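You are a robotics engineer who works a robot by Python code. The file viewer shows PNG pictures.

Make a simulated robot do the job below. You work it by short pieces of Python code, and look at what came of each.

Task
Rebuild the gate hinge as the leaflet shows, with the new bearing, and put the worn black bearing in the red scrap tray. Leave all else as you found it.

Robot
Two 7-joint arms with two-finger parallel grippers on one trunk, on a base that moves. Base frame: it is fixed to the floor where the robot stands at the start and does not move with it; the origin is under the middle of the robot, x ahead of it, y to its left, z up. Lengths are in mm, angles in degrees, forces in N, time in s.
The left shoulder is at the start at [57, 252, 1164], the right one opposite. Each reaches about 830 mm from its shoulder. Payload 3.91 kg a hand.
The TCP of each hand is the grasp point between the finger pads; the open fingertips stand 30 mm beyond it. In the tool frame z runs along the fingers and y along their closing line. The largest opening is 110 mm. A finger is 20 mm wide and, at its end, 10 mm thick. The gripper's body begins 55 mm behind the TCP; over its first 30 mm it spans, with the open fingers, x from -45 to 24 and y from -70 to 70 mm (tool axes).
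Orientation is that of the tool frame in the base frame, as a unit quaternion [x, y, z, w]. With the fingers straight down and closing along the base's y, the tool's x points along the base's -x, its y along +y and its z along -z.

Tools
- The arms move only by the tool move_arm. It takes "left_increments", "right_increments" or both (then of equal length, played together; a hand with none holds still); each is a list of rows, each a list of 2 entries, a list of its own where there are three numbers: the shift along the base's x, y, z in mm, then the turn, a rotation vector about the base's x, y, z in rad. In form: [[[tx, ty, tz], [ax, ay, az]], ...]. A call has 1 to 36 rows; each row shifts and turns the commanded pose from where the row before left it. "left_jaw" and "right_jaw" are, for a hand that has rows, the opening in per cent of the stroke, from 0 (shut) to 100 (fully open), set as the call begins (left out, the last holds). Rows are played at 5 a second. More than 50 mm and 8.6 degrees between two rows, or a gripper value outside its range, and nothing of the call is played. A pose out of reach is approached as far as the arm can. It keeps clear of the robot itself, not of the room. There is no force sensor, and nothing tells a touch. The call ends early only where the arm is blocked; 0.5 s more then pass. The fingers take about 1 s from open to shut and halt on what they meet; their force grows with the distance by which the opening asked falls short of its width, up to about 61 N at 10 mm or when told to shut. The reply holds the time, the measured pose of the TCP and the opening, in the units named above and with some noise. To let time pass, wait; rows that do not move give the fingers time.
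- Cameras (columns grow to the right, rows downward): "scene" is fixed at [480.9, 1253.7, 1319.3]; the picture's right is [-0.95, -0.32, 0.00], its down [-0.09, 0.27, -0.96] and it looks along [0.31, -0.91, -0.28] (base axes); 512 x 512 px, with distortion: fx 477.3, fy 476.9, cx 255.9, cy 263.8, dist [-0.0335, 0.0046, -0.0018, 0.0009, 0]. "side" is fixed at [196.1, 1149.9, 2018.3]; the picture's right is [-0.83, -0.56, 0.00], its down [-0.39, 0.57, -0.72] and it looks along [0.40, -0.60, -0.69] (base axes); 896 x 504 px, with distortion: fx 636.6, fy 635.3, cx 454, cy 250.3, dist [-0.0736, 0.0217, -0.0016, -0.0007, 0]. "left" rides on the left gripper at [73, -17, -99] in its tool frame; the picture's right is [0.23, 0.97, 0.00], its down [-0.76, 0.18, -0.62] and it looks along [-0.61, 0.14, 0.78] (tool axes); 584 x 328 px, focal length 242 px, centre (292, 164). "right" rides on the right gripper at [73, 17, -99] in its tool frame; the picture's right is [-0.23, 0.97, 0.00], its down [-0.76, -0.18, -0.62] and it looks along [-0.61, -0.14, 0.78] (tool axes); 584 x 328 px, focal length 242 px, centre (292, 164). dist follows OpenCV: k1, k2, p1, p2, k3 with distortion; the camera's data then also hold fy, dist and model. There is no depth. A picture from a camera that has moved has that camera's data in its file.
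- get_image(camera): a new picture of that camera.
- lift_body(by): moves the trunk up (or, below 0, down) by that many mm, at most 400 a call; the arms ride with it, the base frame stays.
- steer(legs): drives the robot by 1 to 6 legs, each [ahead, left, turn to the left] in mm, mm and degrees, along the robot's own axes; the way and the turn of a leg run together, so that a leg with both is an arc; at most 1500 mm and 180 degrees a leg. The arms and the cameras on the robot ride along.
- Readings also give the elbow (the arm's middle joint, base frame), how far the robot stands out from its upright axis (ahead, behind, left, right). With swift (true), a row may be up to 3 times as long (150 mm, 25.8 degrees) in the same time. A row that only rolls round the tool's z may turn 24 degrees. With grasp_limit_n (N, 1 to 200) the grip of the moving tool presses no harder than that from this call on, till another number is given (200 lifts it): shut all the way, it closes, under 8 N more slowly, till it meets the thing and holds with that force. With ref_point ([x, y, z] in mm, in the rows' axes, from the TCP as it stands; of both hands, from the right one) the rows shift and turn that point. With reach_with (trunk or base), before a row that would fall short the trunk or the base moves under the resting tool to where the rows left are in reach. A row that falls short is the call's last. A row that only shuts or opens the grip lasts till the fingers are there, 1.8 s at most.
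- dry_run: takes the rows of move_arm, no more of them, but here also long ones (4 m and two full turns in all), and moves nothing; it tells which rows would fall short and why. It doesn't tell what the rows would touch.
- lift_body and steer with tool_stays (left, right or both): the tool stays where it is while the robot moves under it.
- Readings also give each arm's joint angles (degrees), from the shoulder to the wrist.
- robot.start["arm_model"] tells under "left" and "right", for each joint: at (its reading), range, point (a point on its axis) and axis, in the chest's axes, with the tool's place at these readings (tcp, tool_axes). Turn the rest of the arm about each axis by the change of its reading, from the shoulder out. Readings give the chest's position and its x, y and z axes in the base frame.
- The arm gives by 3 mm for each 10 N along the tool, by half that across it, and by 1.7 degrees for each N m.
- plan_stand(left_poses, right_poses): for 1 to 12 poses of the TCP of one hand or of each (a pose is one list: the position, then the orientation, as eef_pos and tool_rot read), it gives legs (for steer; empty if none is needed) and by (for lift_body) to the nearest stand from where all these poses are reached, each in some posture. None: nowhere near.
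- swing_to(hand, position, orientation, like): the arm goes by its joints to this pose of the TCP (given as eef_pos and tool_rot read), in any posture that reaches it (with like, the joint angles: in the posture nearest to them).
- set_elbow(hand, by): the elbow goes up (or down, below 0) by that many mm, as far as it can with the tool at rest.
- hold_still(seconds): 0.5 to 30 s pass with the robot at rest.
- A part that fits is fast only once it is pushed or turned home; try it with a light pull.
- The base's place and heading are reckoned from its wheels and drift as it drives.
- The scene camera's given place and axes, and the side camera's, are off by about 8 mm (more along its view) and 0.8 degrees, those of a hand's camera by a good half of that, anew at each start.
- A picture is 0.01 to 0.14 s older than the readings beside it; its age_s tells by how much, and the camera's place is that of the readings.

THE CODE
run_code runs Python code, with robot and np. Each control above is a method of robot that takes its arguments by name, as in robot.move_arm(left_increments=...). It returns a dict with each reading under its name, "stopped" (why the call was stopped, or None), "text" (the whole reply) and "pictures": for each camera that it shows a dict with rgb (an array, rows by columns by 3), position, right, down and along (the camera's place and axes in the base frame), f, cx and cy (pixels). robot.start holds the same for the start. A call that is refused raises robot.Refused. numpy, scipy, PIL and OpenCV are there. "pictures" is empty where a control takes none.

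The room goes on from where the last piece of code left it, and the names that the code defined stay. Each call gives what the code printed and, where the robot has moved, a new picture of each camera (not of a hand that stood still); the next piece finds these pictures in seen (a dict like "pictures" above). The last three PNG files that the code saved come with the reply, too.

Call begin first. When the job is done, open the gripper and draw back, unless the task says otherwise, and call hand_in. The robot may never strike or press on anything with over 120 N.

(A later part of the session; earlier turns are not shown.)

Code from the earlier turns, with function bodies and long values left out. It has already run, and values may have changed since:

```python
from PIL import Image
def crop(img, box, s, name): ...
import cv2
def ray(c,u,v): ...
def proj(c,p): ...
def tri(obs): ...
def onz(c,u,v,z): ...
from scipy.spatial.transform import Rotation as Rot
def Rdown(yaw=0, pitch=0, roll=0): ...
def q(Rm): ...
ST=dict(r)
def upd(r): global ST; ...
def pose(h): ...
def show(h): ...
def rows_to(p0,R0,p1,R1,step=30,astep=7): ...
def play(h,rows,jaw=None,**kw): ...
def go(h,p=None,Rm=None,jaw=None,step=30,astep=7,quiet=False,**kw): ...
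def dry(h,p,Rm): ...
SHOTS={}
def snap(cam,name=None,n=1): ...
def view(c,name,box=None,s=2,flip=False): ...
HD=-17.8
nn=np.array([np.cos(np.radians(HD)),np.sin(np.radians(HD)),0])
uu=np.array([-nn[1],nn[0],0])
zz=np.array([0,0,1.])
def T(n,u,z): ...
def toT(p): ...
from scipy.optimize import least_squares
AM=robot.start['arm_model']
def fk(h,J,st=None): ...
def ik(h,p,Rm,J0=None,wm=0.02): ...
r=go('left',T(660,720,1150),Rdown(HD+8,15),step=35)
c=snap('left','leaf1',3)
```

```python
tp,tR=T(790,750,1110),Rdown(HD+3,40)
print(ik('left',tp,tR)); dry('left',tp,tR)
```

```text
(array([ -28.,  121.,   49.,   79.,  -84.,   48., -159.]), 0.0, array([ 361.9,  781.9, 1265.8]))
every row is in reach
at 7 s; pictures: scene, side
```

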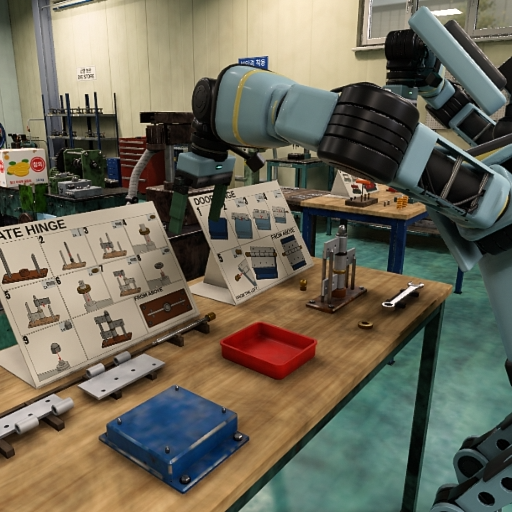

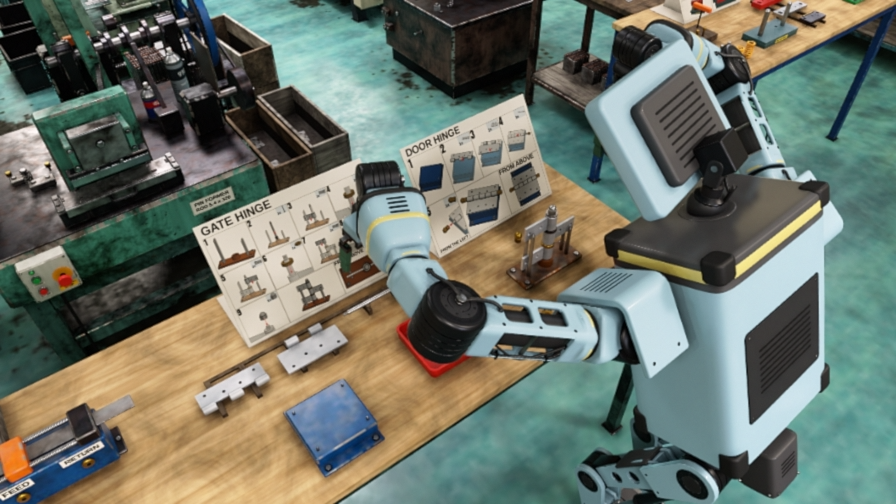

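```python
r=go('left',tp,tR,step=25)
c=snap('left','leaf2',3); view(c,'a.png',box=(100,0,500,230),s=3.5,flip=True)
r=go('left',T(790,740,1040),Rdown(HD+3,35),step=25) if False else None
```

```text
left t 9.0 [ 980.9  470.7 1109.1] yaw -14.5 z [ 0.623 -0.161 -0.765] w 110.2 J [ -27.  122.   48.   79.  -84.   48. -158.]
at 9 s; pictures: scene, left, side, a.png
```

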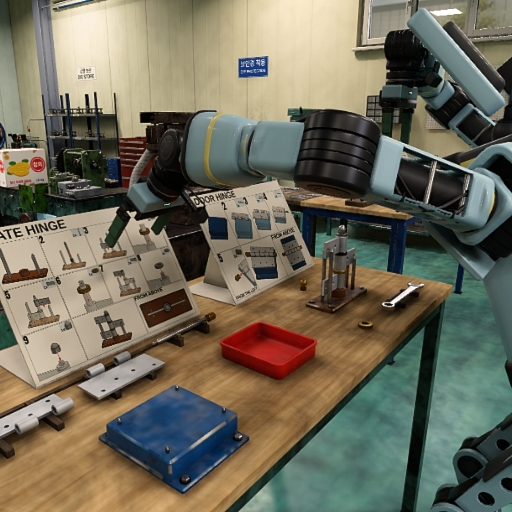

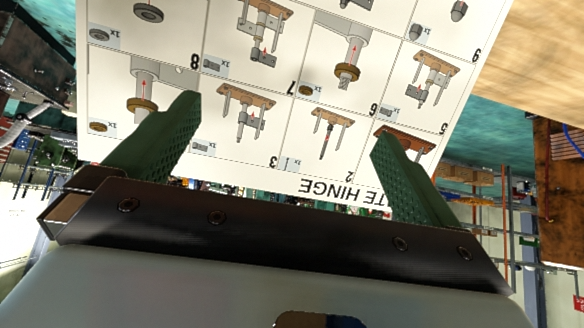

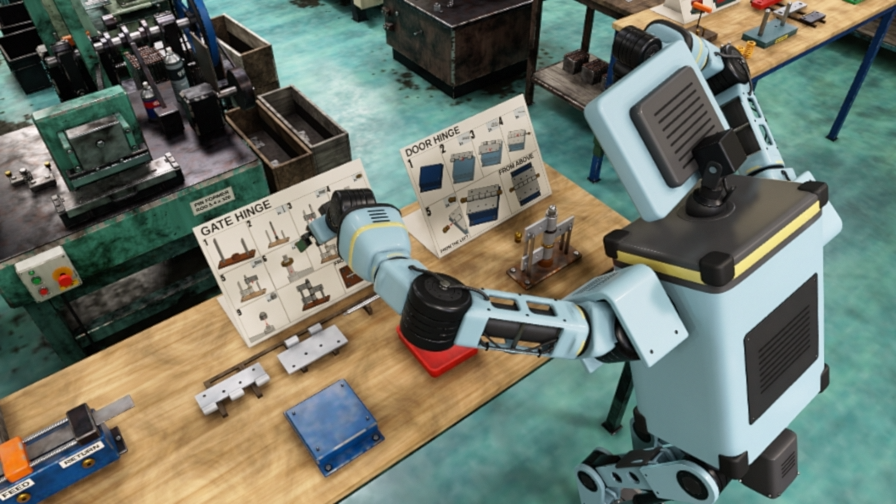

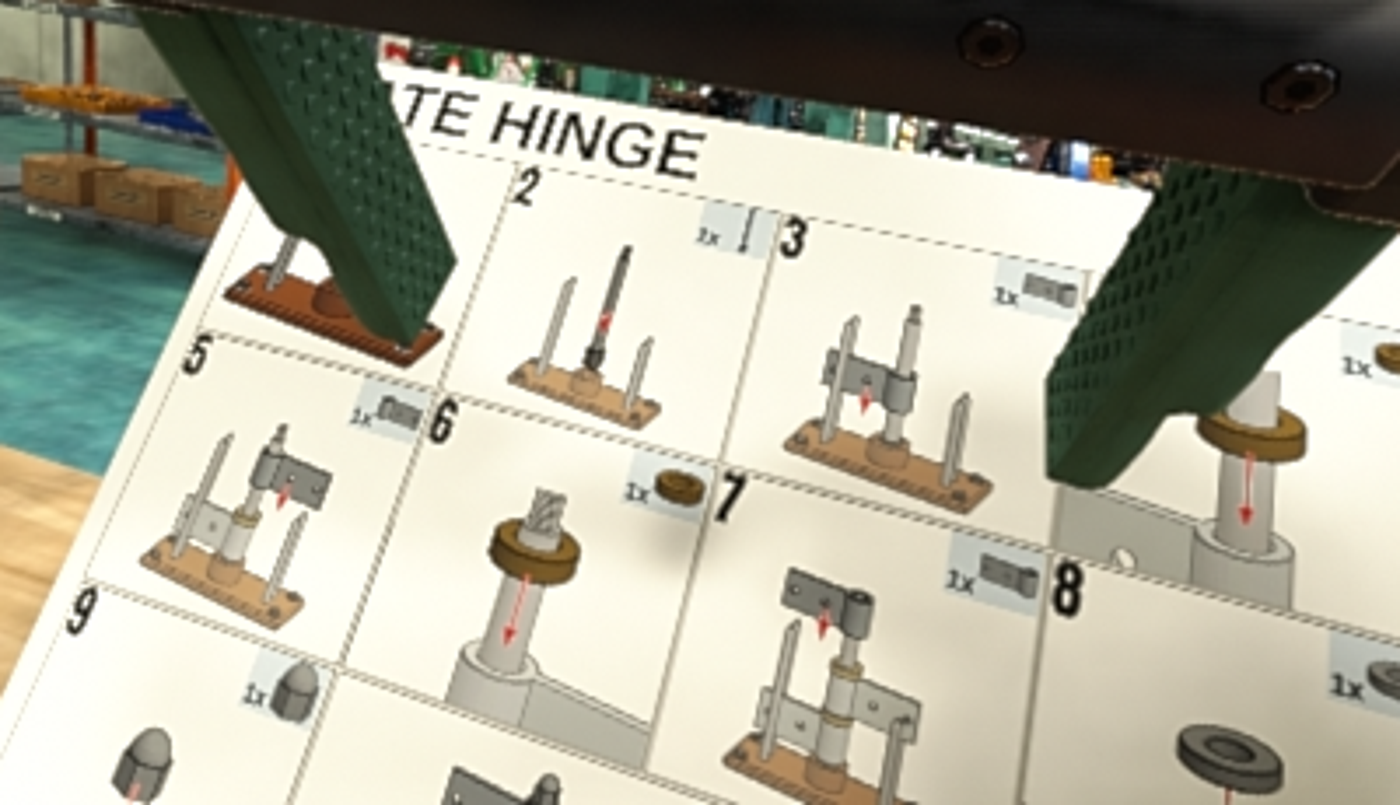

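```python
r=go('left',T(765,745,1060),Rdown(HD+3,22),step=25)
c=snap('left','leaf3',3); view(c,'a.png',box=(60,0,460,230),s=3.5,flip=True)
```

```text
left t 10.1 [ 957.1  474.2 1060.5] yaw -14.8 z [ 0.365 -0.099 -0.926] w 110.2 J [ -32.  126.   47.   72.  -72.   61. -166.]
at 10 s; pictures: scene, left, side, a.png
```

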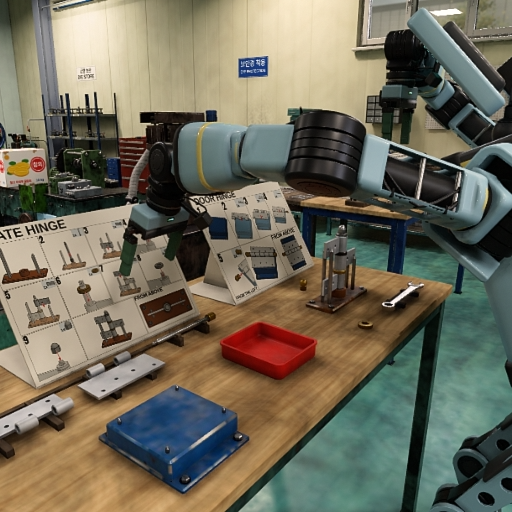

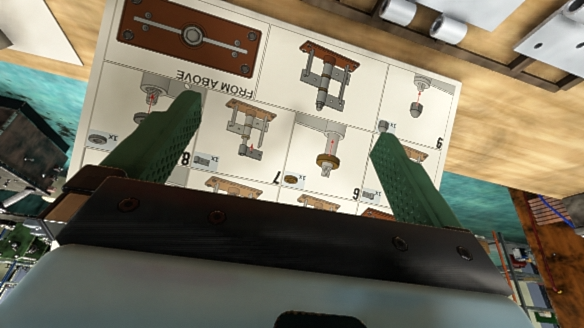

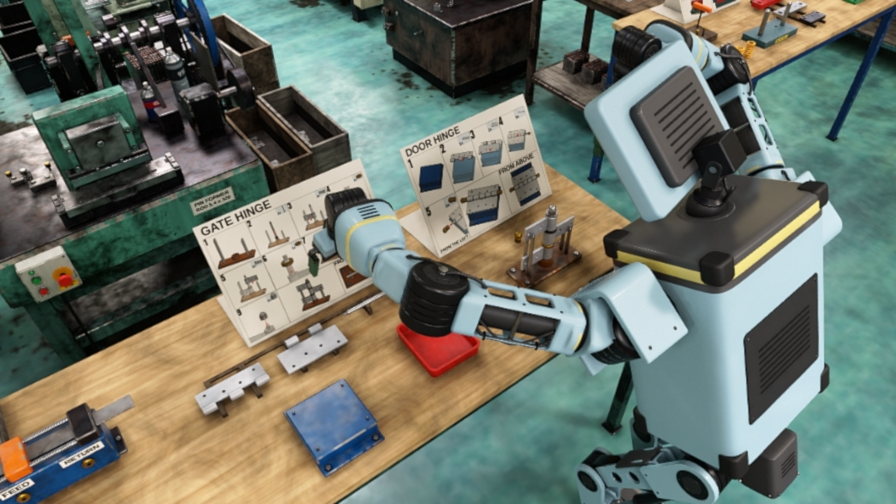

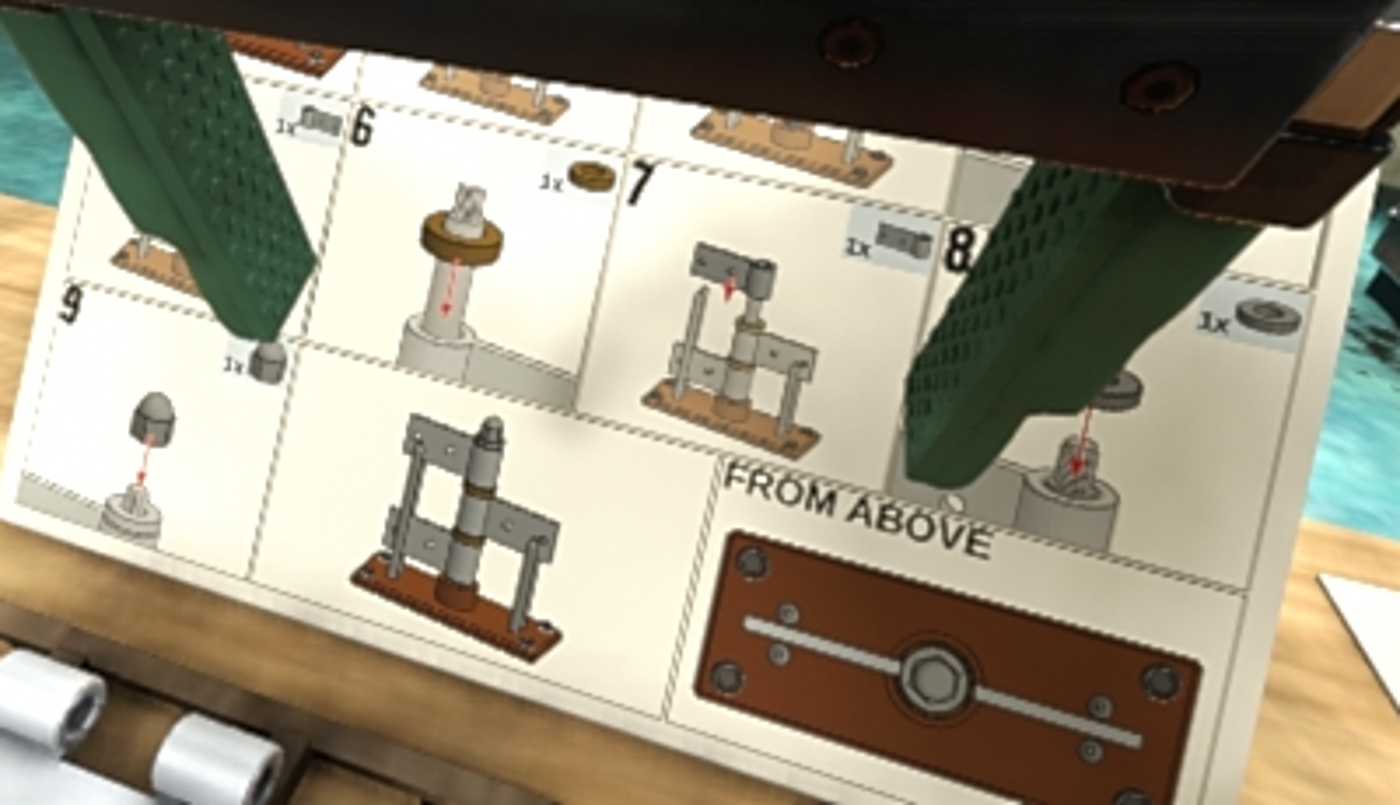

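```python
r=go('left',T(650,720,1160),Rdown(HD+8,15),step=35)
r=go('left',T(480,640,1200),Rdown(HD+10,0),step=35)
views=[(520,200,1200,10,0),(560,260,1150,13,0),(580,260,1130,-30,0),(590,270,1130,-77,0),(600,280,1130,-120,0),(610,260,1130,-167,0)]
for v in views: print(v,ik('right',T(*v[:3]),Rdown(HD+v[3],v[4])))
for i,v in enumerate(views[:3]):
    go('right',T(*v[:3]),Rdown(HD+v[3],v[4])); upd(robot.hold_still(seconds=0.5)); c=snap('right','c%d'%i,3); view(c,'v%d.png'%i,box=(0,0,584,240),s=2.4)
```

```text
left t 11.6 [ 836.5  486.5 1158.3] yaw -9.6 z [ 0.257 -0.045 -0.965] w 110.2 J [  -8.  117.   44.   93.  -74.   84. -151.]
left t 13.2 [ 652.5  466.  1201.9] yaw -8.1 z [ 0.     0.002 -1.   ] w 110.2 J [   8.  108.   49.  117.  -58.  109. -128.]
(520, 200, 1200, 10, 0) (array([ 138.,   22.,  -77.,  105.,  -62.,  104., -102.]), 0.0, array([ 485.5,  -93.5, 1300.9]))
(560, 260, 1150, 13, 0) (array([ 134.,   13.,  -83.,   95.,  -69.,   99., -108.]), 0.0, array([ 507.2,  -38.3, 1280.6]))
(580, 260, 1130, -30, 0) (array([135.,  12., -89.,  93., -69.,  94., -69.]), 0.0, array([ 505.1,  -37.5, 1286.2]))
(590, 270, 1130, -77, 0) (array([140.,  10., -96.,  89., -64.,  90., -26.]), 0.0, array([ 496.7,  -24.1, 1309.1]))
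(600, 280, 1130, -120, 0) (array([ 146.,    7., -105.,   85.,  -57.,   84.,   12.]), 0.0, array([ 483.3,   -5.3, 1336.5]))
(610, 260, 1130, -167, 0) (array([ 158.,    4., -122.,   86.,  -42.,   74.,   48.]), 0.0, array([ 448. ,    5.5, 1385.2]))
right t 14.2 [ 556.4   31.1 1198.4] yaw -8.0 z [-0.002  0.    -1.   ] w 109.7 J [ 141.   23.  -81.  105.  -60.  102. -103.]
right t 15.7 [ 611.8   76.  1149.9] yaw -4.6 z [-0.002  0.    -1.   ] w 109.7 J [ 136.   13.  -84.   95.  -68.   98. -108.]
right t 17.9 [ 632.4   69.5 1130.5] yaw -48.1 z [-0.004 -0.    -1.   ] w 109.7 J [136.  12. -90.  92. -68.  93. -69.]
at 18 s; pictures: scene, right, left, side, v0.png, v1.png, v2.png
```

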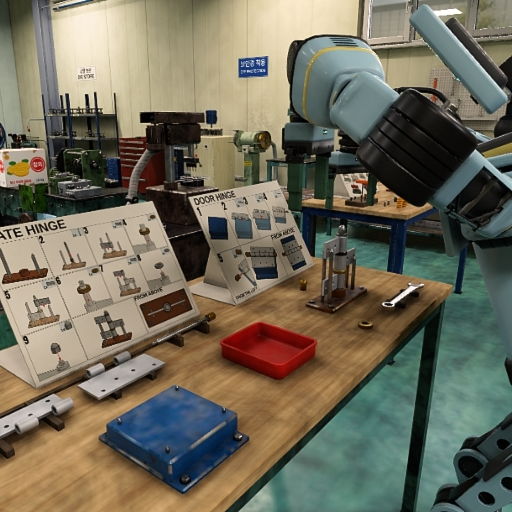

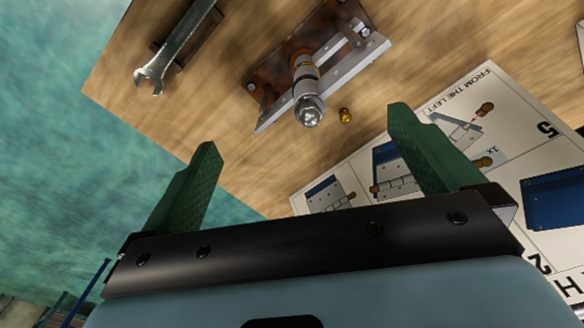

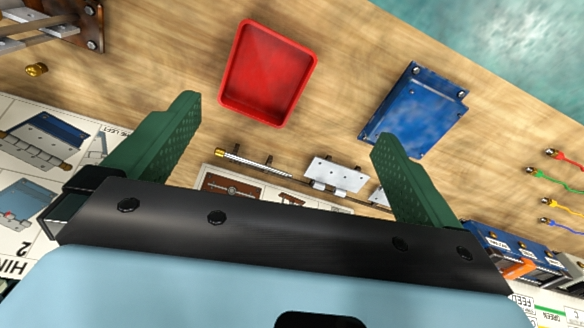

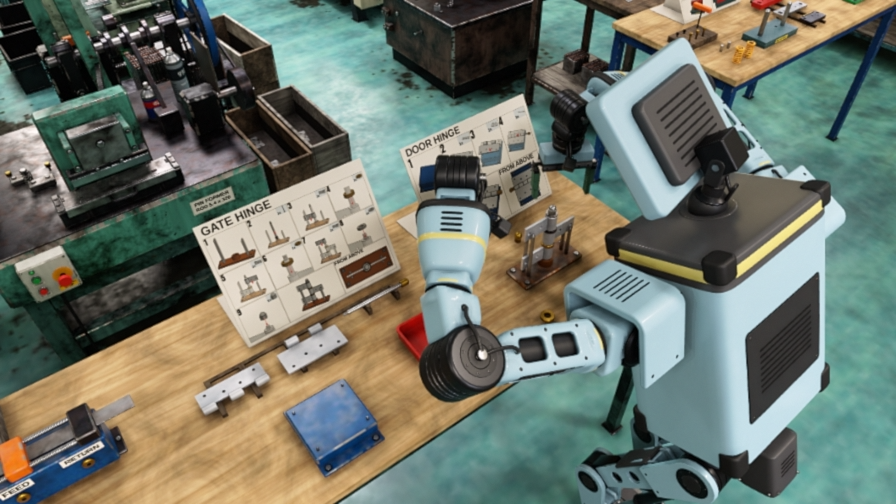

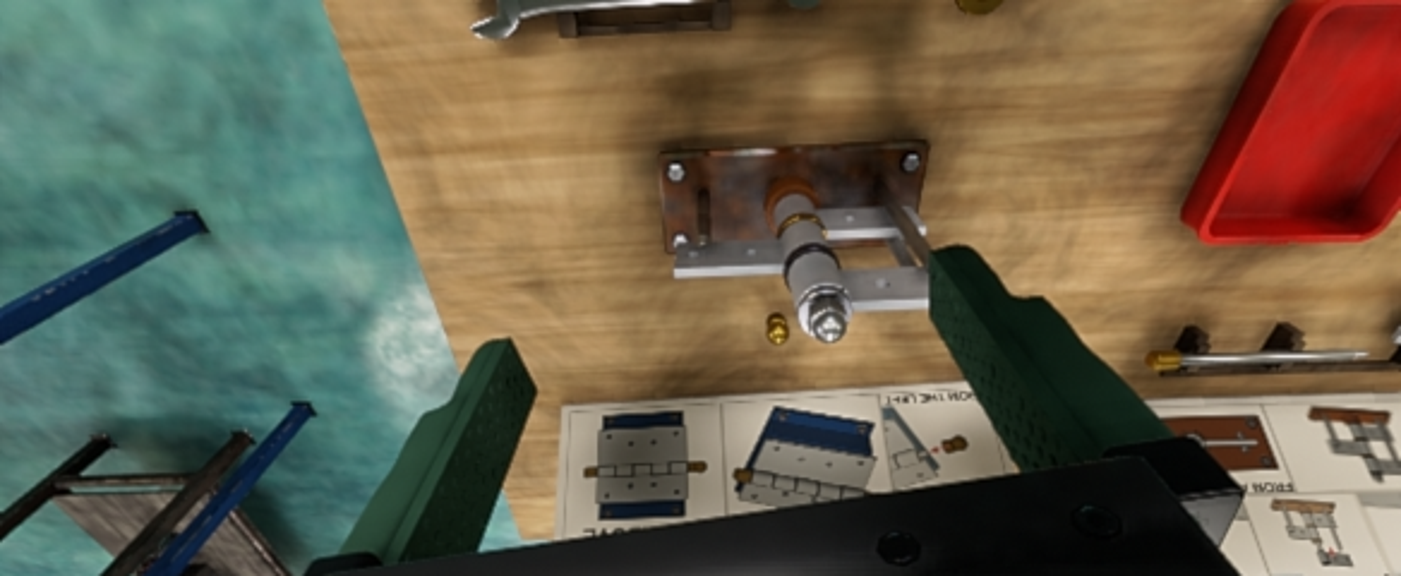

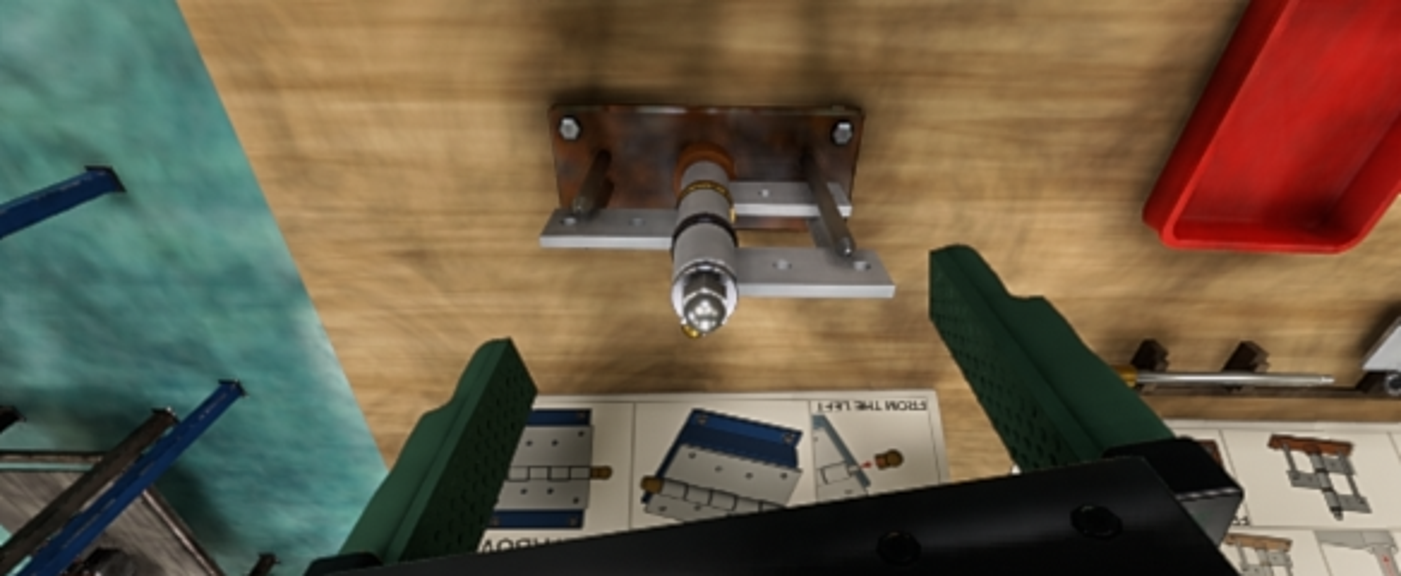

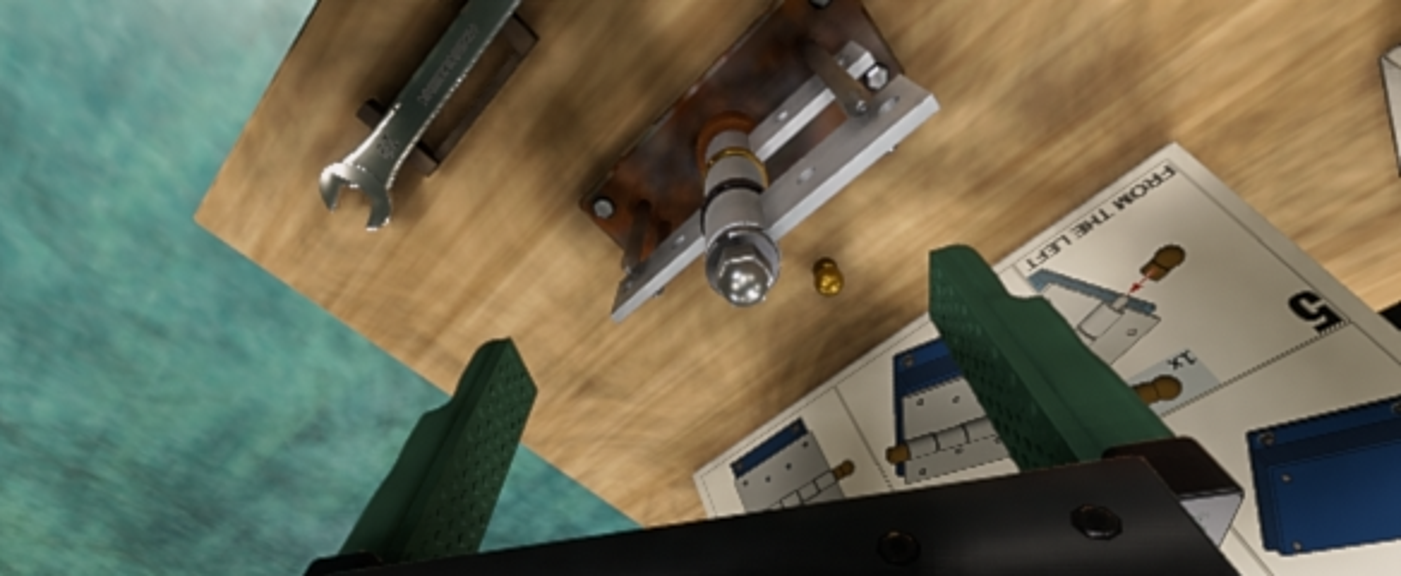

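```python
views2=[(590,265,1130,-77,0),(600,270,1135,-120,0),(610,260,1135,-167,0),(600,240,1200,-100,0),(560,230,1180,-50,-15),(500,200,1140,-20,-10),(480,170,1080,13,-10),(500,260,1120,13,15),(540,250,1140,50,0),(480,330,1100,13,0)]
for i,v in enumerate(views2):
    r=go('right',T(*v[:3]),Rdown(HD+v[3],v[4])); 
    if r['stopped']: break
    upd(robot.hold_still(seconds=0.5)); c=snap('right','c%d'%(i+3),3)
def sheet(names,fn,cols=2,s=1.2,h=240):
    W=int(584*s);H=int(h*s); rows=(len(names)+cols-1)//cols
    im=Image.new('RGB',(W*cols,H*rows))
    for i,n in enumerate(names): im.paste(Image.fromarray(SHOTS[n]['rgb'][:h]).resize((W,H),Image.BICUBIC),((i%cols)*W,(i//cols)*H))
    im.save(fn)
sheet(['c%d'%i for i in range(3,13)],'a.png')
```

```text
right t 20.1 [ 641.8   71.4 1131.7] yaw -94.9 z [-0.    -0.006 -1.   ] w 109.7 J [142.  11. -97.  90. -63.  89. -26.]
right t 22.5 [ 654.1   73.9 1134.4] yaw -138.1 z [ 0.001 -0.004 -1.   ] w 109.7 J [ 146.    8. -103.   86.  -58.   86.   13.]
right t 24.8 [ 660.1   61.5 1134.1] yaw 175.2 z [ 0.006  0.002 -1.   ] w 109.7 J [ 150.    8. -110.   86.  -53.   81.   55.]
right t 27.6 [ 644.8   44.4 1200.3] yaw -117.7 z [ 0.002  0.001 -1.   ] w 109.7 J [148.  13. -96.  84. -57.  95. -10.]
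right t 30.2 [ 602.6   46.6 1179.5] yaw -68.0 z [-0.095  0.239 -0.966] w 109.7 J [137.  22. -84.  94. -56.  93. -52.]
right t 32.1 [ 537.   38. 1142.] yaw -37.6 z [-0.137  0.099 -0.986] w 109.7 J [134.  25. -83. 110. -58.  95. -71.]
right t 34.0 [ 508.7   15.5 1080.3] yaw -5.1 z [-0.171  0.016 -0.985] w 109.7 J [126.  29. -83. 120. -65.  97. -99.]
right t 35.7 [ 555.    94.6 1119.6] yaw -4.5 z [ 0.257 -0.02  -0.966] w 109.7 J [136.  16. -82. 119. -81.  92. -89.]
right t 37.8 [ 591.    72.1 1138.7] yaw 32.3 z [ 0.001 -0.004 -1.   ] w 109.7 J [ 130.   14.  -78.  101.  -72.  103. -140.]
right t 39.9 [ 558.   168.3 1100.3] yaw -4.9 z [-0.002  0.002 -1.   ] w 109.7 J [132.   2. -84. 102. -71.  92. -91.]
at 40 s; pictures: scene, right, side, a.png
```

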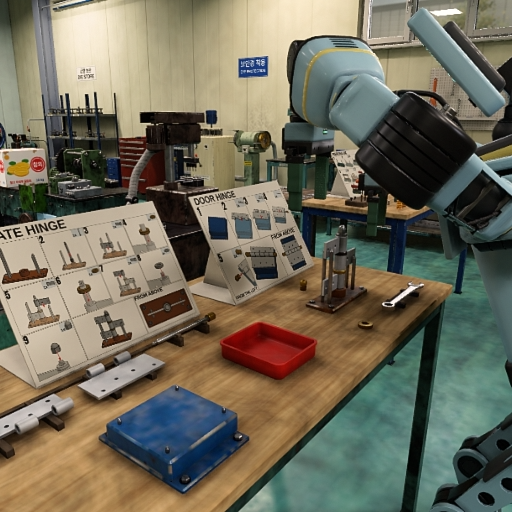

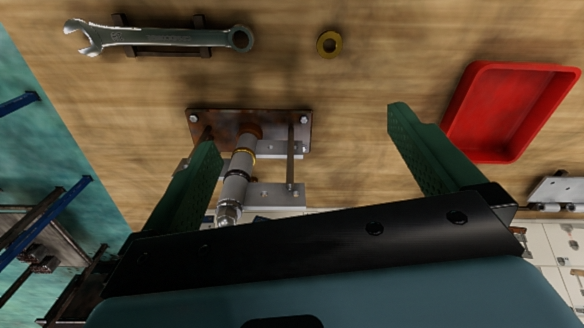

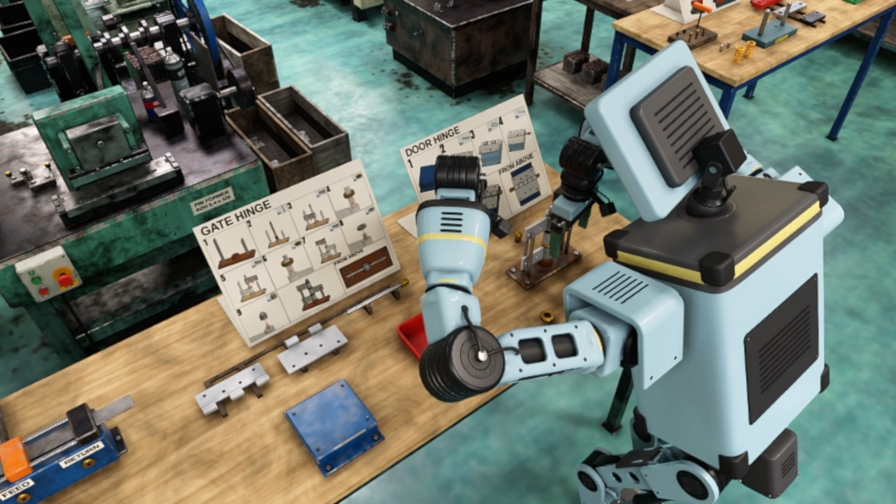

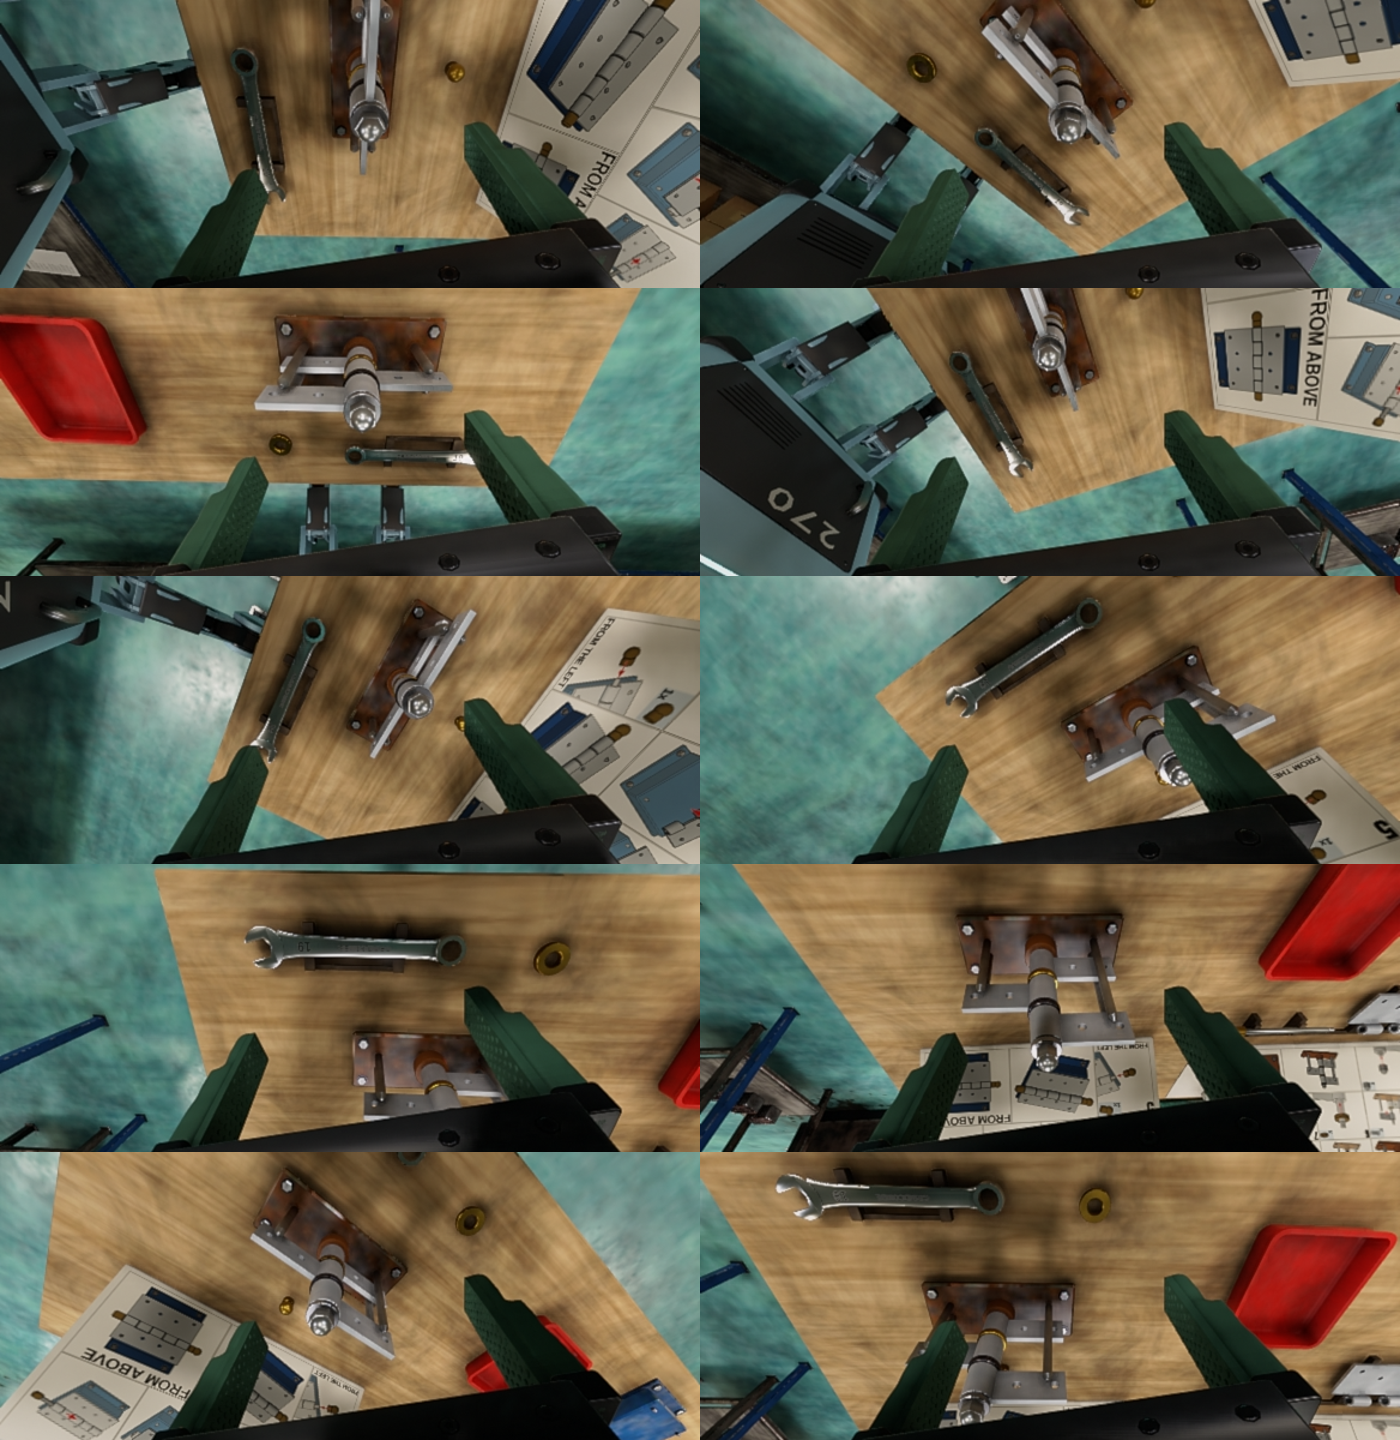

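```python
names=['c%d'%i for i in range(13)]
def CR(c): return np.array([c['right'],c['down'],c['along']]).T
for n in names:
    c=SHOTS[n]; print(n,(c['tR'].T@(c['position']-c['tp'])).round(2),(c['tR'].T@CR(c)).T.round(4).ravel())
```

```text
c0 [ 74.55  16.91 -98.5 ] [-2.266e-01  9.740e-01  6.000e-04 -7.628e-01 -1.770e-01 -6.218e-01
 -6.056e-01 -1.413e-01  7.831e-01]
c1 [ 74.9   16.41 -98.65] [-0.2259  0.9742 -0.0016 -0.7617 -0.1776 -0.6232 -0.6073 -0.1396  0.7821]
c2 [ 73.93  16.52 -98.73] [-2.271e-01  9.739e-01 -4.000e-04 -7.609e-01 -1.776e-01 -6.240e-01
 -6.078e-01 -1.413e-01  7.814e-01]
c3 [ 74.4   15.84 -98.51] [-0.2271  0.9738 -0.0026 -0.7604 -0.1791 -0.6243 -0.6085 -0.1398  0.7812]
c4 [ 72.32  15.13 -98.67] [-0.2276  0.9738  0.0016 -0.7614 -0.1769 -0.6235 -0.6068 -0.1432  0.7818]
c5 [ 72.03  16.2  -99.56] [-2.266e-01  9.740e-01  6.000e-04 -7.618e-01 -1.768e-01 -6.232e-01
 -6.069e-01 -1.416e-01  7.821e-01]
c6 [ 72.88  15.53 -99.41] [-0.2275  0.9738 -0.0017 -0.7604 -0.1787 -0.6244 -0.6083 -0.1408  0.781 ]
c7 [ 73.68  16.53 -99.68] [-0.2271  0.9739  0.0021 -0.7621 -0.1763 -0.6229 -0.6064 -0.143   0.7823]
c8 [ 74.67  17.46 -98.46] [-0.227   0.9739 -0.0019 -0.7622 -0.1788 -0.6221 -0.6062 -0.1398  0.7829]
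c9 [ 73.93  17.19 -98.16] [-0.2271  0.9738  0.0012 -0.7621 -0.1771 -0.6227 -0.6062 -0.1424  0.7824]
c10 [ 73.45  16.42 -98.12] [-2.261e-01  9.740e-01  4.000e-04 -7.616e-01 -1.765e-01 -6.235e-01
 -6.073e-01 -1.414e-01  7.818e-01]
c11 [ 72.95  17.55 -97.73] [-2.252e-01  9.742e-01 -5.000e-04 -7.619e-01 -1.764e-01 -6.233e-01
 -6.073e-01 -1.400e-01  7.821e-01]
c12 [ 73.9   17.47 -97.63] [-0.2295  0.9733 -0.0023 -0.7612 -0.1809 -0.6228 -0.6066 -0.1411  0.7824]
at 40 s; pictures: none, as the robot has not moved
```

```python
def projN(c,Pw):
    d=(Pw-c['position'])@CR(c); z=d[...,2]
    return np.stack([c['cx']+c['f']*d[...,0]/z, c['cy']+c['f']*d[...,1]/z],-1), z
gm=np.ones((328,584),np.uint8)*255
cv2.fillPoly(gm,[np.array([(0,328),(60,290),(120,228),(140,222),(168,168),(205,135),(217,135),(228,162),(210,218),(425,188),(382,135),(383,98),(410,98),(442,122),(484,178),(505,180),(530,240),(584,290),(584,328)],np.int32)],0)
GM={'right':gm,'left':None}
gl=np.ones((328,584),np.uint8)*255
cv2.fillPoly(gl,[np.array([(0,280),(30,215),(70,165),(100,160),(145,108),(185,85),(207,90),(206,125),(170,180),(390,200),(365,155),(380,127),(398,130),(435,175),(470,220),(520,290),(584,328),(0,328)],np.int32)],0); GM['left']=gl
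def ortho(c,O,A,B,W,H,s=1.0):
    gx,gy=np.meshgrid(np.arange(W)/s,np.arange(H)/s); Pw=O+gx[...,None]*A+gy[...,None]*B
    uv,z=projN(c,Pw); uv=uv.astype(np.float32); uv[z<20]=-1000
    im=cv2.remap(c['rgb'],uv[...,0],uv[...,1],cv2.INTER_CUBIC)
    m=cv2.remap(GM[c['cam']],uv[...,0],uv[...,1],cv2.INTER_NEAREST)
    return im,m,z
def feats(names):
    planes=[(T(395,-30,865),uu,nn,700,420)]
    up=T(140,0,276); up/=np.linalg.norm(up)
    planes.append((T(790,70,870),uu,up,440,300))
    tracks=[]
    for O,A,B,W,H in planes:
        os_=[]
        for n in names:
            im,m,z=ortho(SHOTS[n],O,A,B,W,H); g=np.log(cv2.cvtColor(im,cv2.COLOR_RGB2GRAY).astype(np.float32)+10)
            g=cv2.GaussianBlur(g,(0,0),1.0)-cv2.GaussianBlur(g,(0,0),5)
            m=cv2.erode(m,np.ones((9,9),np.uint8)); m[z>520]=0
            os_.append((g,m,z))
        hw=18;sr=16
        for y in range(hw+sr,H-hw-sr,18):
            for x in range(hw+sr,W-hw-sr,18):
                ok=[i for i,(g,m,z) in enumerate(os_) if m[y-hw-4:y+hw+5,x-hw-4:x+hw+5].min()>0]
                if len(ok)<3: continue
                ref=min(ok,key=lambda i:abs(os_[i][2][y,x]-300)); t=os_[ref][0][y-hw:y+hw+1,x-hw:x+hw+1]
                tr=[(ref,projN(SHOTS[names[ref]],O+x*A+y*B)[0])]
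                for i in ok:
                    if i==ref: continue
                    res=cv2.matchTemplate(os_[i][0][y-hw-sr:y+hw+sr+1,x-hw-sr:x+hw+sr+1],t,cv2.TM_CCOEFF_NORMED)
                    _,mx,_,(a,b)=cv2.minMaxLoc(res)
                    if mx<0.8 or a in(0,2*sr) or b in(0,2*sr): continue
                    ca=res[b,a-1]-2*mx+res[b,a+1]; cb=res[b-1,a]-2*mx+res[b+1,a]
                    if ca>-0.015 or cb>-0.015: continue
                    da=0.5*(res[b,a-1]-res[b,a+1])/ca; db=0.5*(res[b-1,a]-res[b+1,a])/cb
                    tr.append((i,projN(SHOTS[names[i]],O+(x+a+da-sr)*A+(y+b+db-sr)*B)[0]))
                if len(tr)>=3: tracks.append((O+x*A+y*B,tr,O is planes[0][0]))
    return tracks
tracks=feats(names); print(len(tracks),sum(t[2] for t in tracks),np.bincount([i for t in tracks for i,_ in t[1]]))
MN={'right':(np.array([73,17,-99.]),None),'left':(np.array([73,-17,-99.]),None)}
Rm0=Rot.from_matrix(np.mean([SHOTS[n]['tR'].T@CR(SHOTS[n]) for n in names],0)).as_matrix()
def BA(names,tracks,mode='cam',perview=0):
    vi=np.array([i for t in tracks for i,_ in t[1]]); pi=np.array([k for k,t in enumerate(tracks) for _ in t[1]]); uv=np.array([u for t in tracks for _,u in t[1]])
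    if mode=='cam': p0=np.array([SHOTS[n]['position'] for n in names]); R0=np.array([CR(SHOTS[n]) for n in names])
    else: p0=np.array([SHOTS[n]['tp']+SHOTS[n]['tR']@MN['right'][0] for n in names]); R0=np.array([SHOTS[n]['tR']@Rm0 for n in names])
    def cams(x):
        p=p0+R0@x[:3]; Rr=R0@Rot.from_rotvec(x[3:6]/1000).as_matrix()
        if perview:
            y=x[8:].reshape(-1,6); p=p+y[:,:3]; Rr=Rot.from_rotvec(y[:,3:]/1000).as_matrix()@Rr
        return p,Rr
    def pts(x):
        p,Rr=cams(x); d=np.c_[(uv[:,0]-292-x[6])/242.3,(uv[:,1]-164-x[7])/242.3,np.ones(len(uv))]
        d=np.einsum('nij,nj->ni',Rr[vi],d); d/=np.linalg.norm(d,axis=1)[:,None]
        M=np.eye(3)-d[:,:,None]*d[:,None,:]; A=np.zeros((len(tracks),3,3)); b=np.zeros((len(tracks),3))
        np.add.at(A,pi,M); np.add.at(b,pi,np.einsum('nij,nj->ni',M,p[vi]))
        return np.linalg.solve(A,b[...,None])[...,0],p,Rr
    def f(x):
        X,p,Rr=pts(x); d=np.einsum('nji,nj->ni',Rr[vi],X[pi]-p[vi])
        e=np.c_[292+x[6]+242.3*d[:,0]/d[:,2],164+x[7]+242.3*d[:,1]/d[:,2]]-uv
        return np.r_[e.ravel(),(x[6:8]+0.5)*100,x[8:]*np.tile([1,1,1,.5,.5,.5],len(x[8:])//6)*perview]
    s=least_squares(f,np.zeros(8+(6*len(names) if perview else 0)),loss='soft_l1',f_scale=0.4)
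    e=s.fun[:2*len(uv)]; X=pts(s.x)[0]; tb=np.array([t[2] for t in tracks])
    print(mode,perview,'mount',s.x[:8].round(2),'med err',np.median(abs(e)).round(3),'table z',np.percentile(X[tb,2],[25,50,75]).round(1))
    if perview: print(s.x[8:].reshape(-1,6).round(1))
    return s.x,X
xa,Xa=BA(names,tracks,'cam'); xb,Xb=BA(names,tracks,'tool'); xc,Xc=BA(names,tracks,'cam',0.7); xd,Xd=BA(names,tracks,'tool',0.7)
```

```text
302 284 [158 152 114  56  35  88  51  91 132  97 165  90 136]
cam 0 mount [ -3.06  -1.19 -12.15   9.08 -11.29   0.31  -0.5   -0.5 ] med err 0.256 table z [850.6 852.1 853.6]
tool 0 mount [-4.31 -0.22 -9.67 13.29 -7.48 -3.84 -0.5  -0.5 ] med err 0.215 table z [850.9 852.  853.3]
cam 0.7 mount [ -2.02  -0.61 -11.43  11.38 -12.66  -1.55  -0.5   -0.5 ] med err 0.039 table z [851.2 851.6 852. ]
[[ 0.4  0.5  0.4  0.1 -0.7  1. ]
 [ 1.6  0.2 -0.3  0.3 -0.4 -0.3]
 [-0.3  0.2  0.1  0.7 -0.4 -0.3]
 [ 0.1 -0.3 -0.  -0.3 -0.   0.8]
 [ 0.2 -0.  -0.4 -0.  -0.5  0.6]
 [-0.1 -0.2 -0.6 -0.2 -0.2 -0.4]
 [-0.4  0.4  0.2  0.6  0.9 -0.2]
 [ 0.   0.2 -0.1  1.  -0.1 -0.7]
 [ 0.2 -0.  -0.3 -1.4  0.1 -0.8]
 [-0.6 -0.6 -0.2  0.2  0.3 -0.2]
 [-0.3 -0.   0.1 -0.2  0.2  0.3]
 [-0.1 -0.2  1.   0.5 -0.3 -1.1]
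 [ 0.1 -0.3  0.5 -2.4  0.1  1.6]]
tool 0.7 mount [ -2.85  -1.64  -8.93  11.36 -11.1   -3.31  -0.5   -0.5 ] med err 0.036 table z [850.8 851.2 851.6]
[[-0.1  0.6 -0.  -0.2  1.   1.2]
 [ 0.5  0.  -0.3  1.  -0.4  0.3]
 [-0.2  0.3  0.4  0.4 -0.9 -0.4]
 [ 0.8 -0.1  0.2 -0.4 -0.8  0.7]
 [-0.4  0.3 -0.4  0.7  0.6  0. ]
 [-0.  -0.3  0.3  0.1 -0.1 -0.1]
 [-0.5 -0.1  0.6 -0.5  0.8 -0.4]
 [-0.1  0.1  0.4  0.1  0.2 -0.1]
 [ 0.9  1.1 -0.3  0.3 -0.2 -1.2]
 [-0.2 -0.6 -0.4 -0.7  0.6 -0.1]
 [-0.1 -0.7 -0.4 -0.8  0.3  0.5]
 [ 0.1  0.1  0.2  0.6 -0.3  0.3]
 [ 0.1 -0.4 -0.1 -0.2  0.4 -1. ]]
at 40 s; pictures: none, as the robot has not moved
```

```python
views3=[(480,300,1130,13,0,0),(470,170,1130,13,-35,0),(520,170,1130,13,0,35),(500,130,1130,-30,0,-30),(500,170,1130,13,35,0),(480,170,1150,-77,-30,0),(500,150,1130,-77,10,25)]
for v in views3: print(v,ik('right',T(*v[:3]),Rdown(HD+v[3],v[4],v[5])))
k=13
for v in views3[1:]:
    r=go('right',T(*v[:3]),Rdown(HD+v[3],v[4],v[5]))
    if r['stopped']: break
    upd(robot.hold_still(seconds=0.5)); c=snap('right','c%d'%k,3); k+=1
sheet(['c%d'%i for i in range(13,k)],'a.png')
```

```text
(480, 300, 1130, 13, 0, 0) (array([135.,   7., -81., 105., -68.,  95., -92.]), 0.0, array([ 509.1,   -4.9, 1281.7]))
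(470, 170, 1130, 13, -35, 0) (array([ 125.,   24.,  -81.,  104.,  -42.,  110., -101.]), 0.0, array([ 508. , -100.3, 1224.6]))
(520, 170, 1130, 13, 0, 35) (array([ 116.,   45.,  -68.,  120.,  -62.,   77., -115.]), 0.0, array([ 451.8, -210.4, 1178.6]))
(500, 130, 1130, -30, 0, -30) (array([143.,  21., -99., 107., -52., 112., -66.]), 0.0, array([ 480.3,  -88.5, 1312.6]))
(500, 170, 1130, 13, 35, 0) (array([137.,  34., -81., 141., -96.,  92., -85.]), 0.0, array([ 466.8, -154.3, 1277.9]))
(480, 170, 1150, -77, -30, 0) (array([138.,  47., -86., 125., -53.,  70., -24.]), 0.0, array([ 425. , -217.2, 1263. ]))
(500, 150, 1130, -77, 10, 25) (array([143.,  32., -86., 135., -85.,  95.,  -3.]), 0.0, array([ 458.5, -144.5, 1306.5]))
right t 42.1 [ 498.6   19.8 1129.8] yaw -5.1 z [-0.565  0.054 -0.823] w 109.7 J [ 131.   24.  -87.  105.  -39.  106. -105.]
right t 44.5 [ 547.8    2.9 1132.1] yaw -4.9 z [ 0.043  0.569 -0.821] w 109.7 J [ 124.   46.  -76.  119.  -58.   74. -117.]
right t 47.6 [ 515.1  -31.5 1129. ] yaw -47.8 z [-0.37  -0.339 -0.865] w 109.7 J [ 148.   21. -103.  108.  -50.  109.  -68.]
right t 50.4 [ 527.4   11.1 1128.7] yaw -4.6 z [ 0.575 -0.045 -0.817] w 109.7 J [148.  34. -91. 141. -94.  83. -84.]
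right t 54.7 [ 510.3   15.6 1150.1] yaw -94.8 z [ 0.041  0.497 -0.867] w 109.7 J [141.  47. -90. 125. -51.  68. -25.]
right t 56.9 [ 520.9  -10.3 1131. ] yaw -90.3 z [ 0.409 -0.193 -0.892] w 109.7 J [152.  32. -94. 135. -82.  88.  -3.]
at 57 s; pictures: scene, right, side, a.png
```

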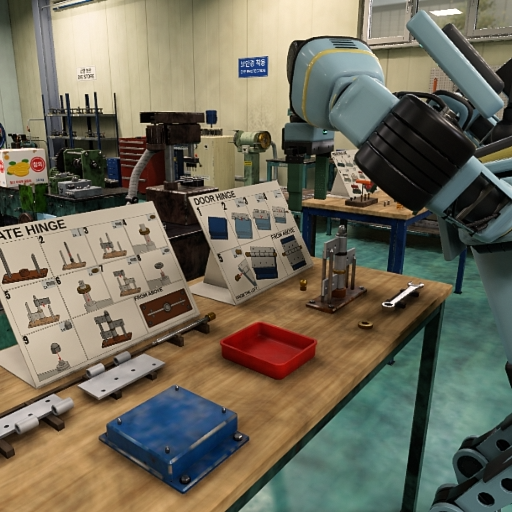

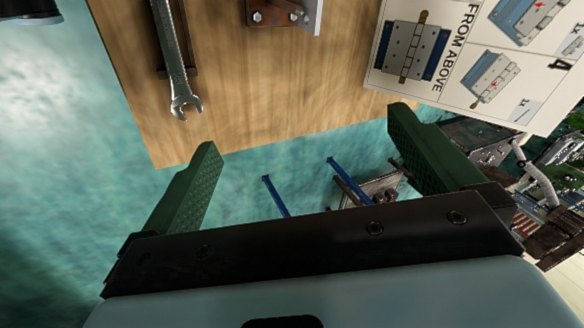

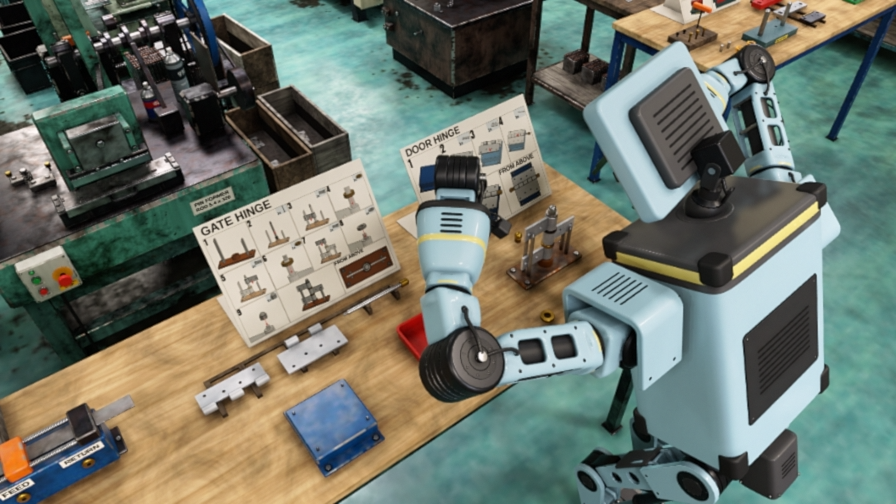

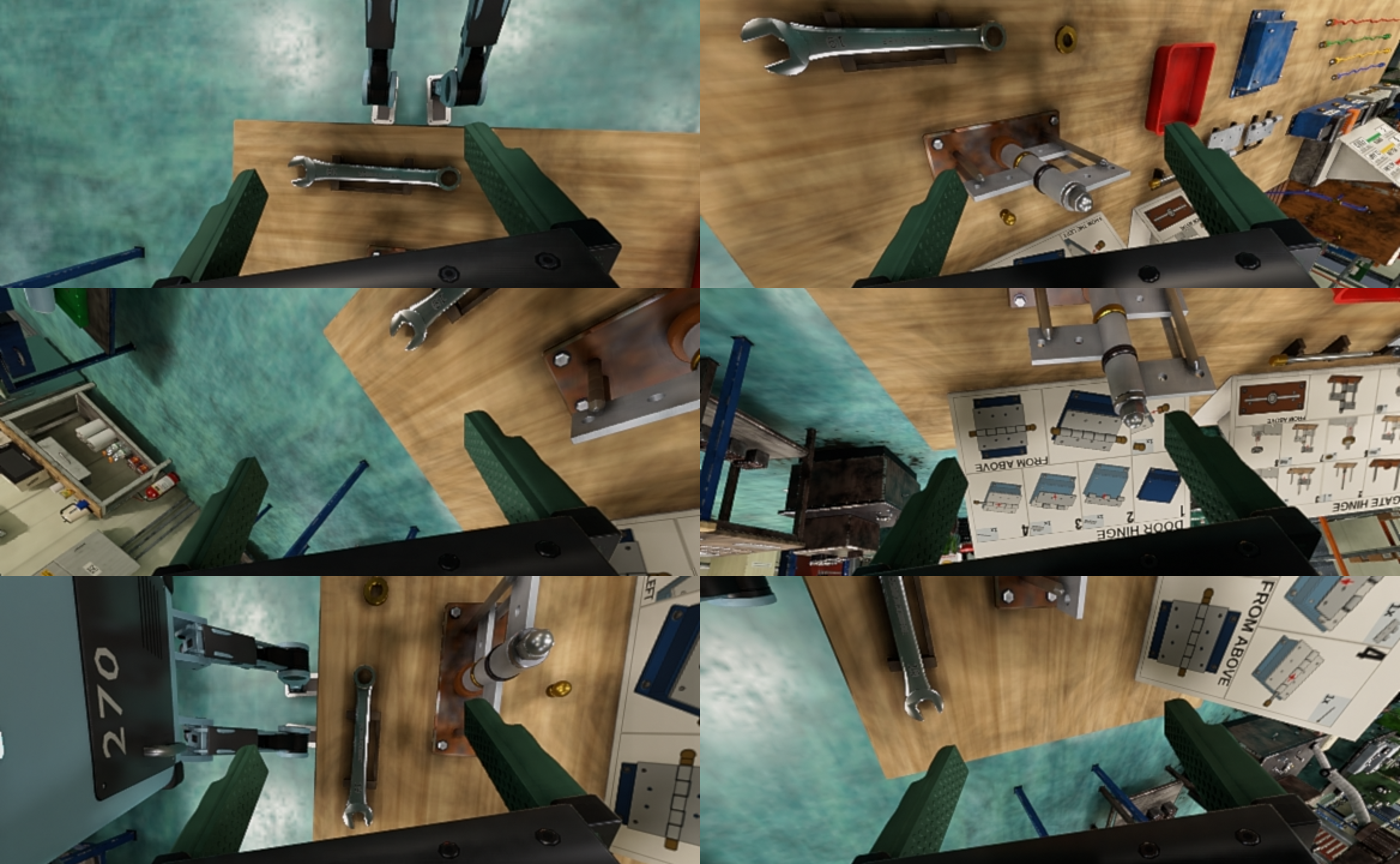

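```python
go('right',T(470,170,1150),Rdown(HD-20))
go('right',T(470,170,1100),Rdown(HD))
for j in (100,60,30,0):
    play('right',[[[0,0,0],[0,0,0]]]*3,jaw=j); upd(robot.hold_still(seconds=0.5)); snap('right','f%d'%j,3); print(ST['right_width'])
play('right',[[[0,0,0],[0,0,0]]]*3,jaw=100)
CAL={'right':xc[:6].copy(),'left':np.zeros(6)}
def cal(c):
    if c.get('cal') or c['cam'] not in CAL: return c
    x=CAL[c['cam']]; R0=CR(c); d=dict(c); d['position']=c['position']+R0@x[:3]; R1=R0@Rot.from_rotvec(x[3:6]/1000).as_matrix()
    d['right'],d['down'],d['along']=R1.T; d['cx']=291.5; d['cy']=163.5; d['cal']=True; return d
names=['c%d'%i for i in range(19)]
pl=Xc[~np.array([t[2] for t in tracks])]; print(np.array([toT(p) for p in pl]))
pa=np.array([toT(p) for p in pl]); co=np.polyfit(pa[:,2],pa[:,0],1); print(co)
```

```text
right t 59.7 [ 499.8   20.  1149.6] yaw -37.6 z [-0.002 -0.006 -1.   ] w 109.7 J [141.  30. -83. 122. -60.  95. -66.]
right t 60.7 [ 497.8   17.4 1098.3] yaw -17.9 z [-0.004  0.003 -1.   ] w 109.7 J [134.  31. -84. 127. -67.  92. -83.]
109.7
66.3
33.5
0.0
[[808.7 170.6 886.6]
 [809.  215.4 892.4]
 [809.5 234.6 890.9]
 [806.9 326.1 890.8]
 [807.1 344.9 890.7]
 [806.  363.6 892.7]
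 [805.9 382.1 893.1]
 [805.6 397.1 892. ]
 [805.9 416.  891.7]
 [806.3 434.8 891.9]
 [829.9 466.9 863.5]
 [819.  215.3 906. ]
 [818.2 234.1 907.7]
 [815.6 401.1 908.3]
 [816.  419.9 908. ]
 [816.7 435.5 906.3]
 [825.2 401.4 923.7]
 [826.9 436.3 921. ]]
[1.89208522e-01 6.43405619e+02]
at 69 s; pictures: scene, right, side
```

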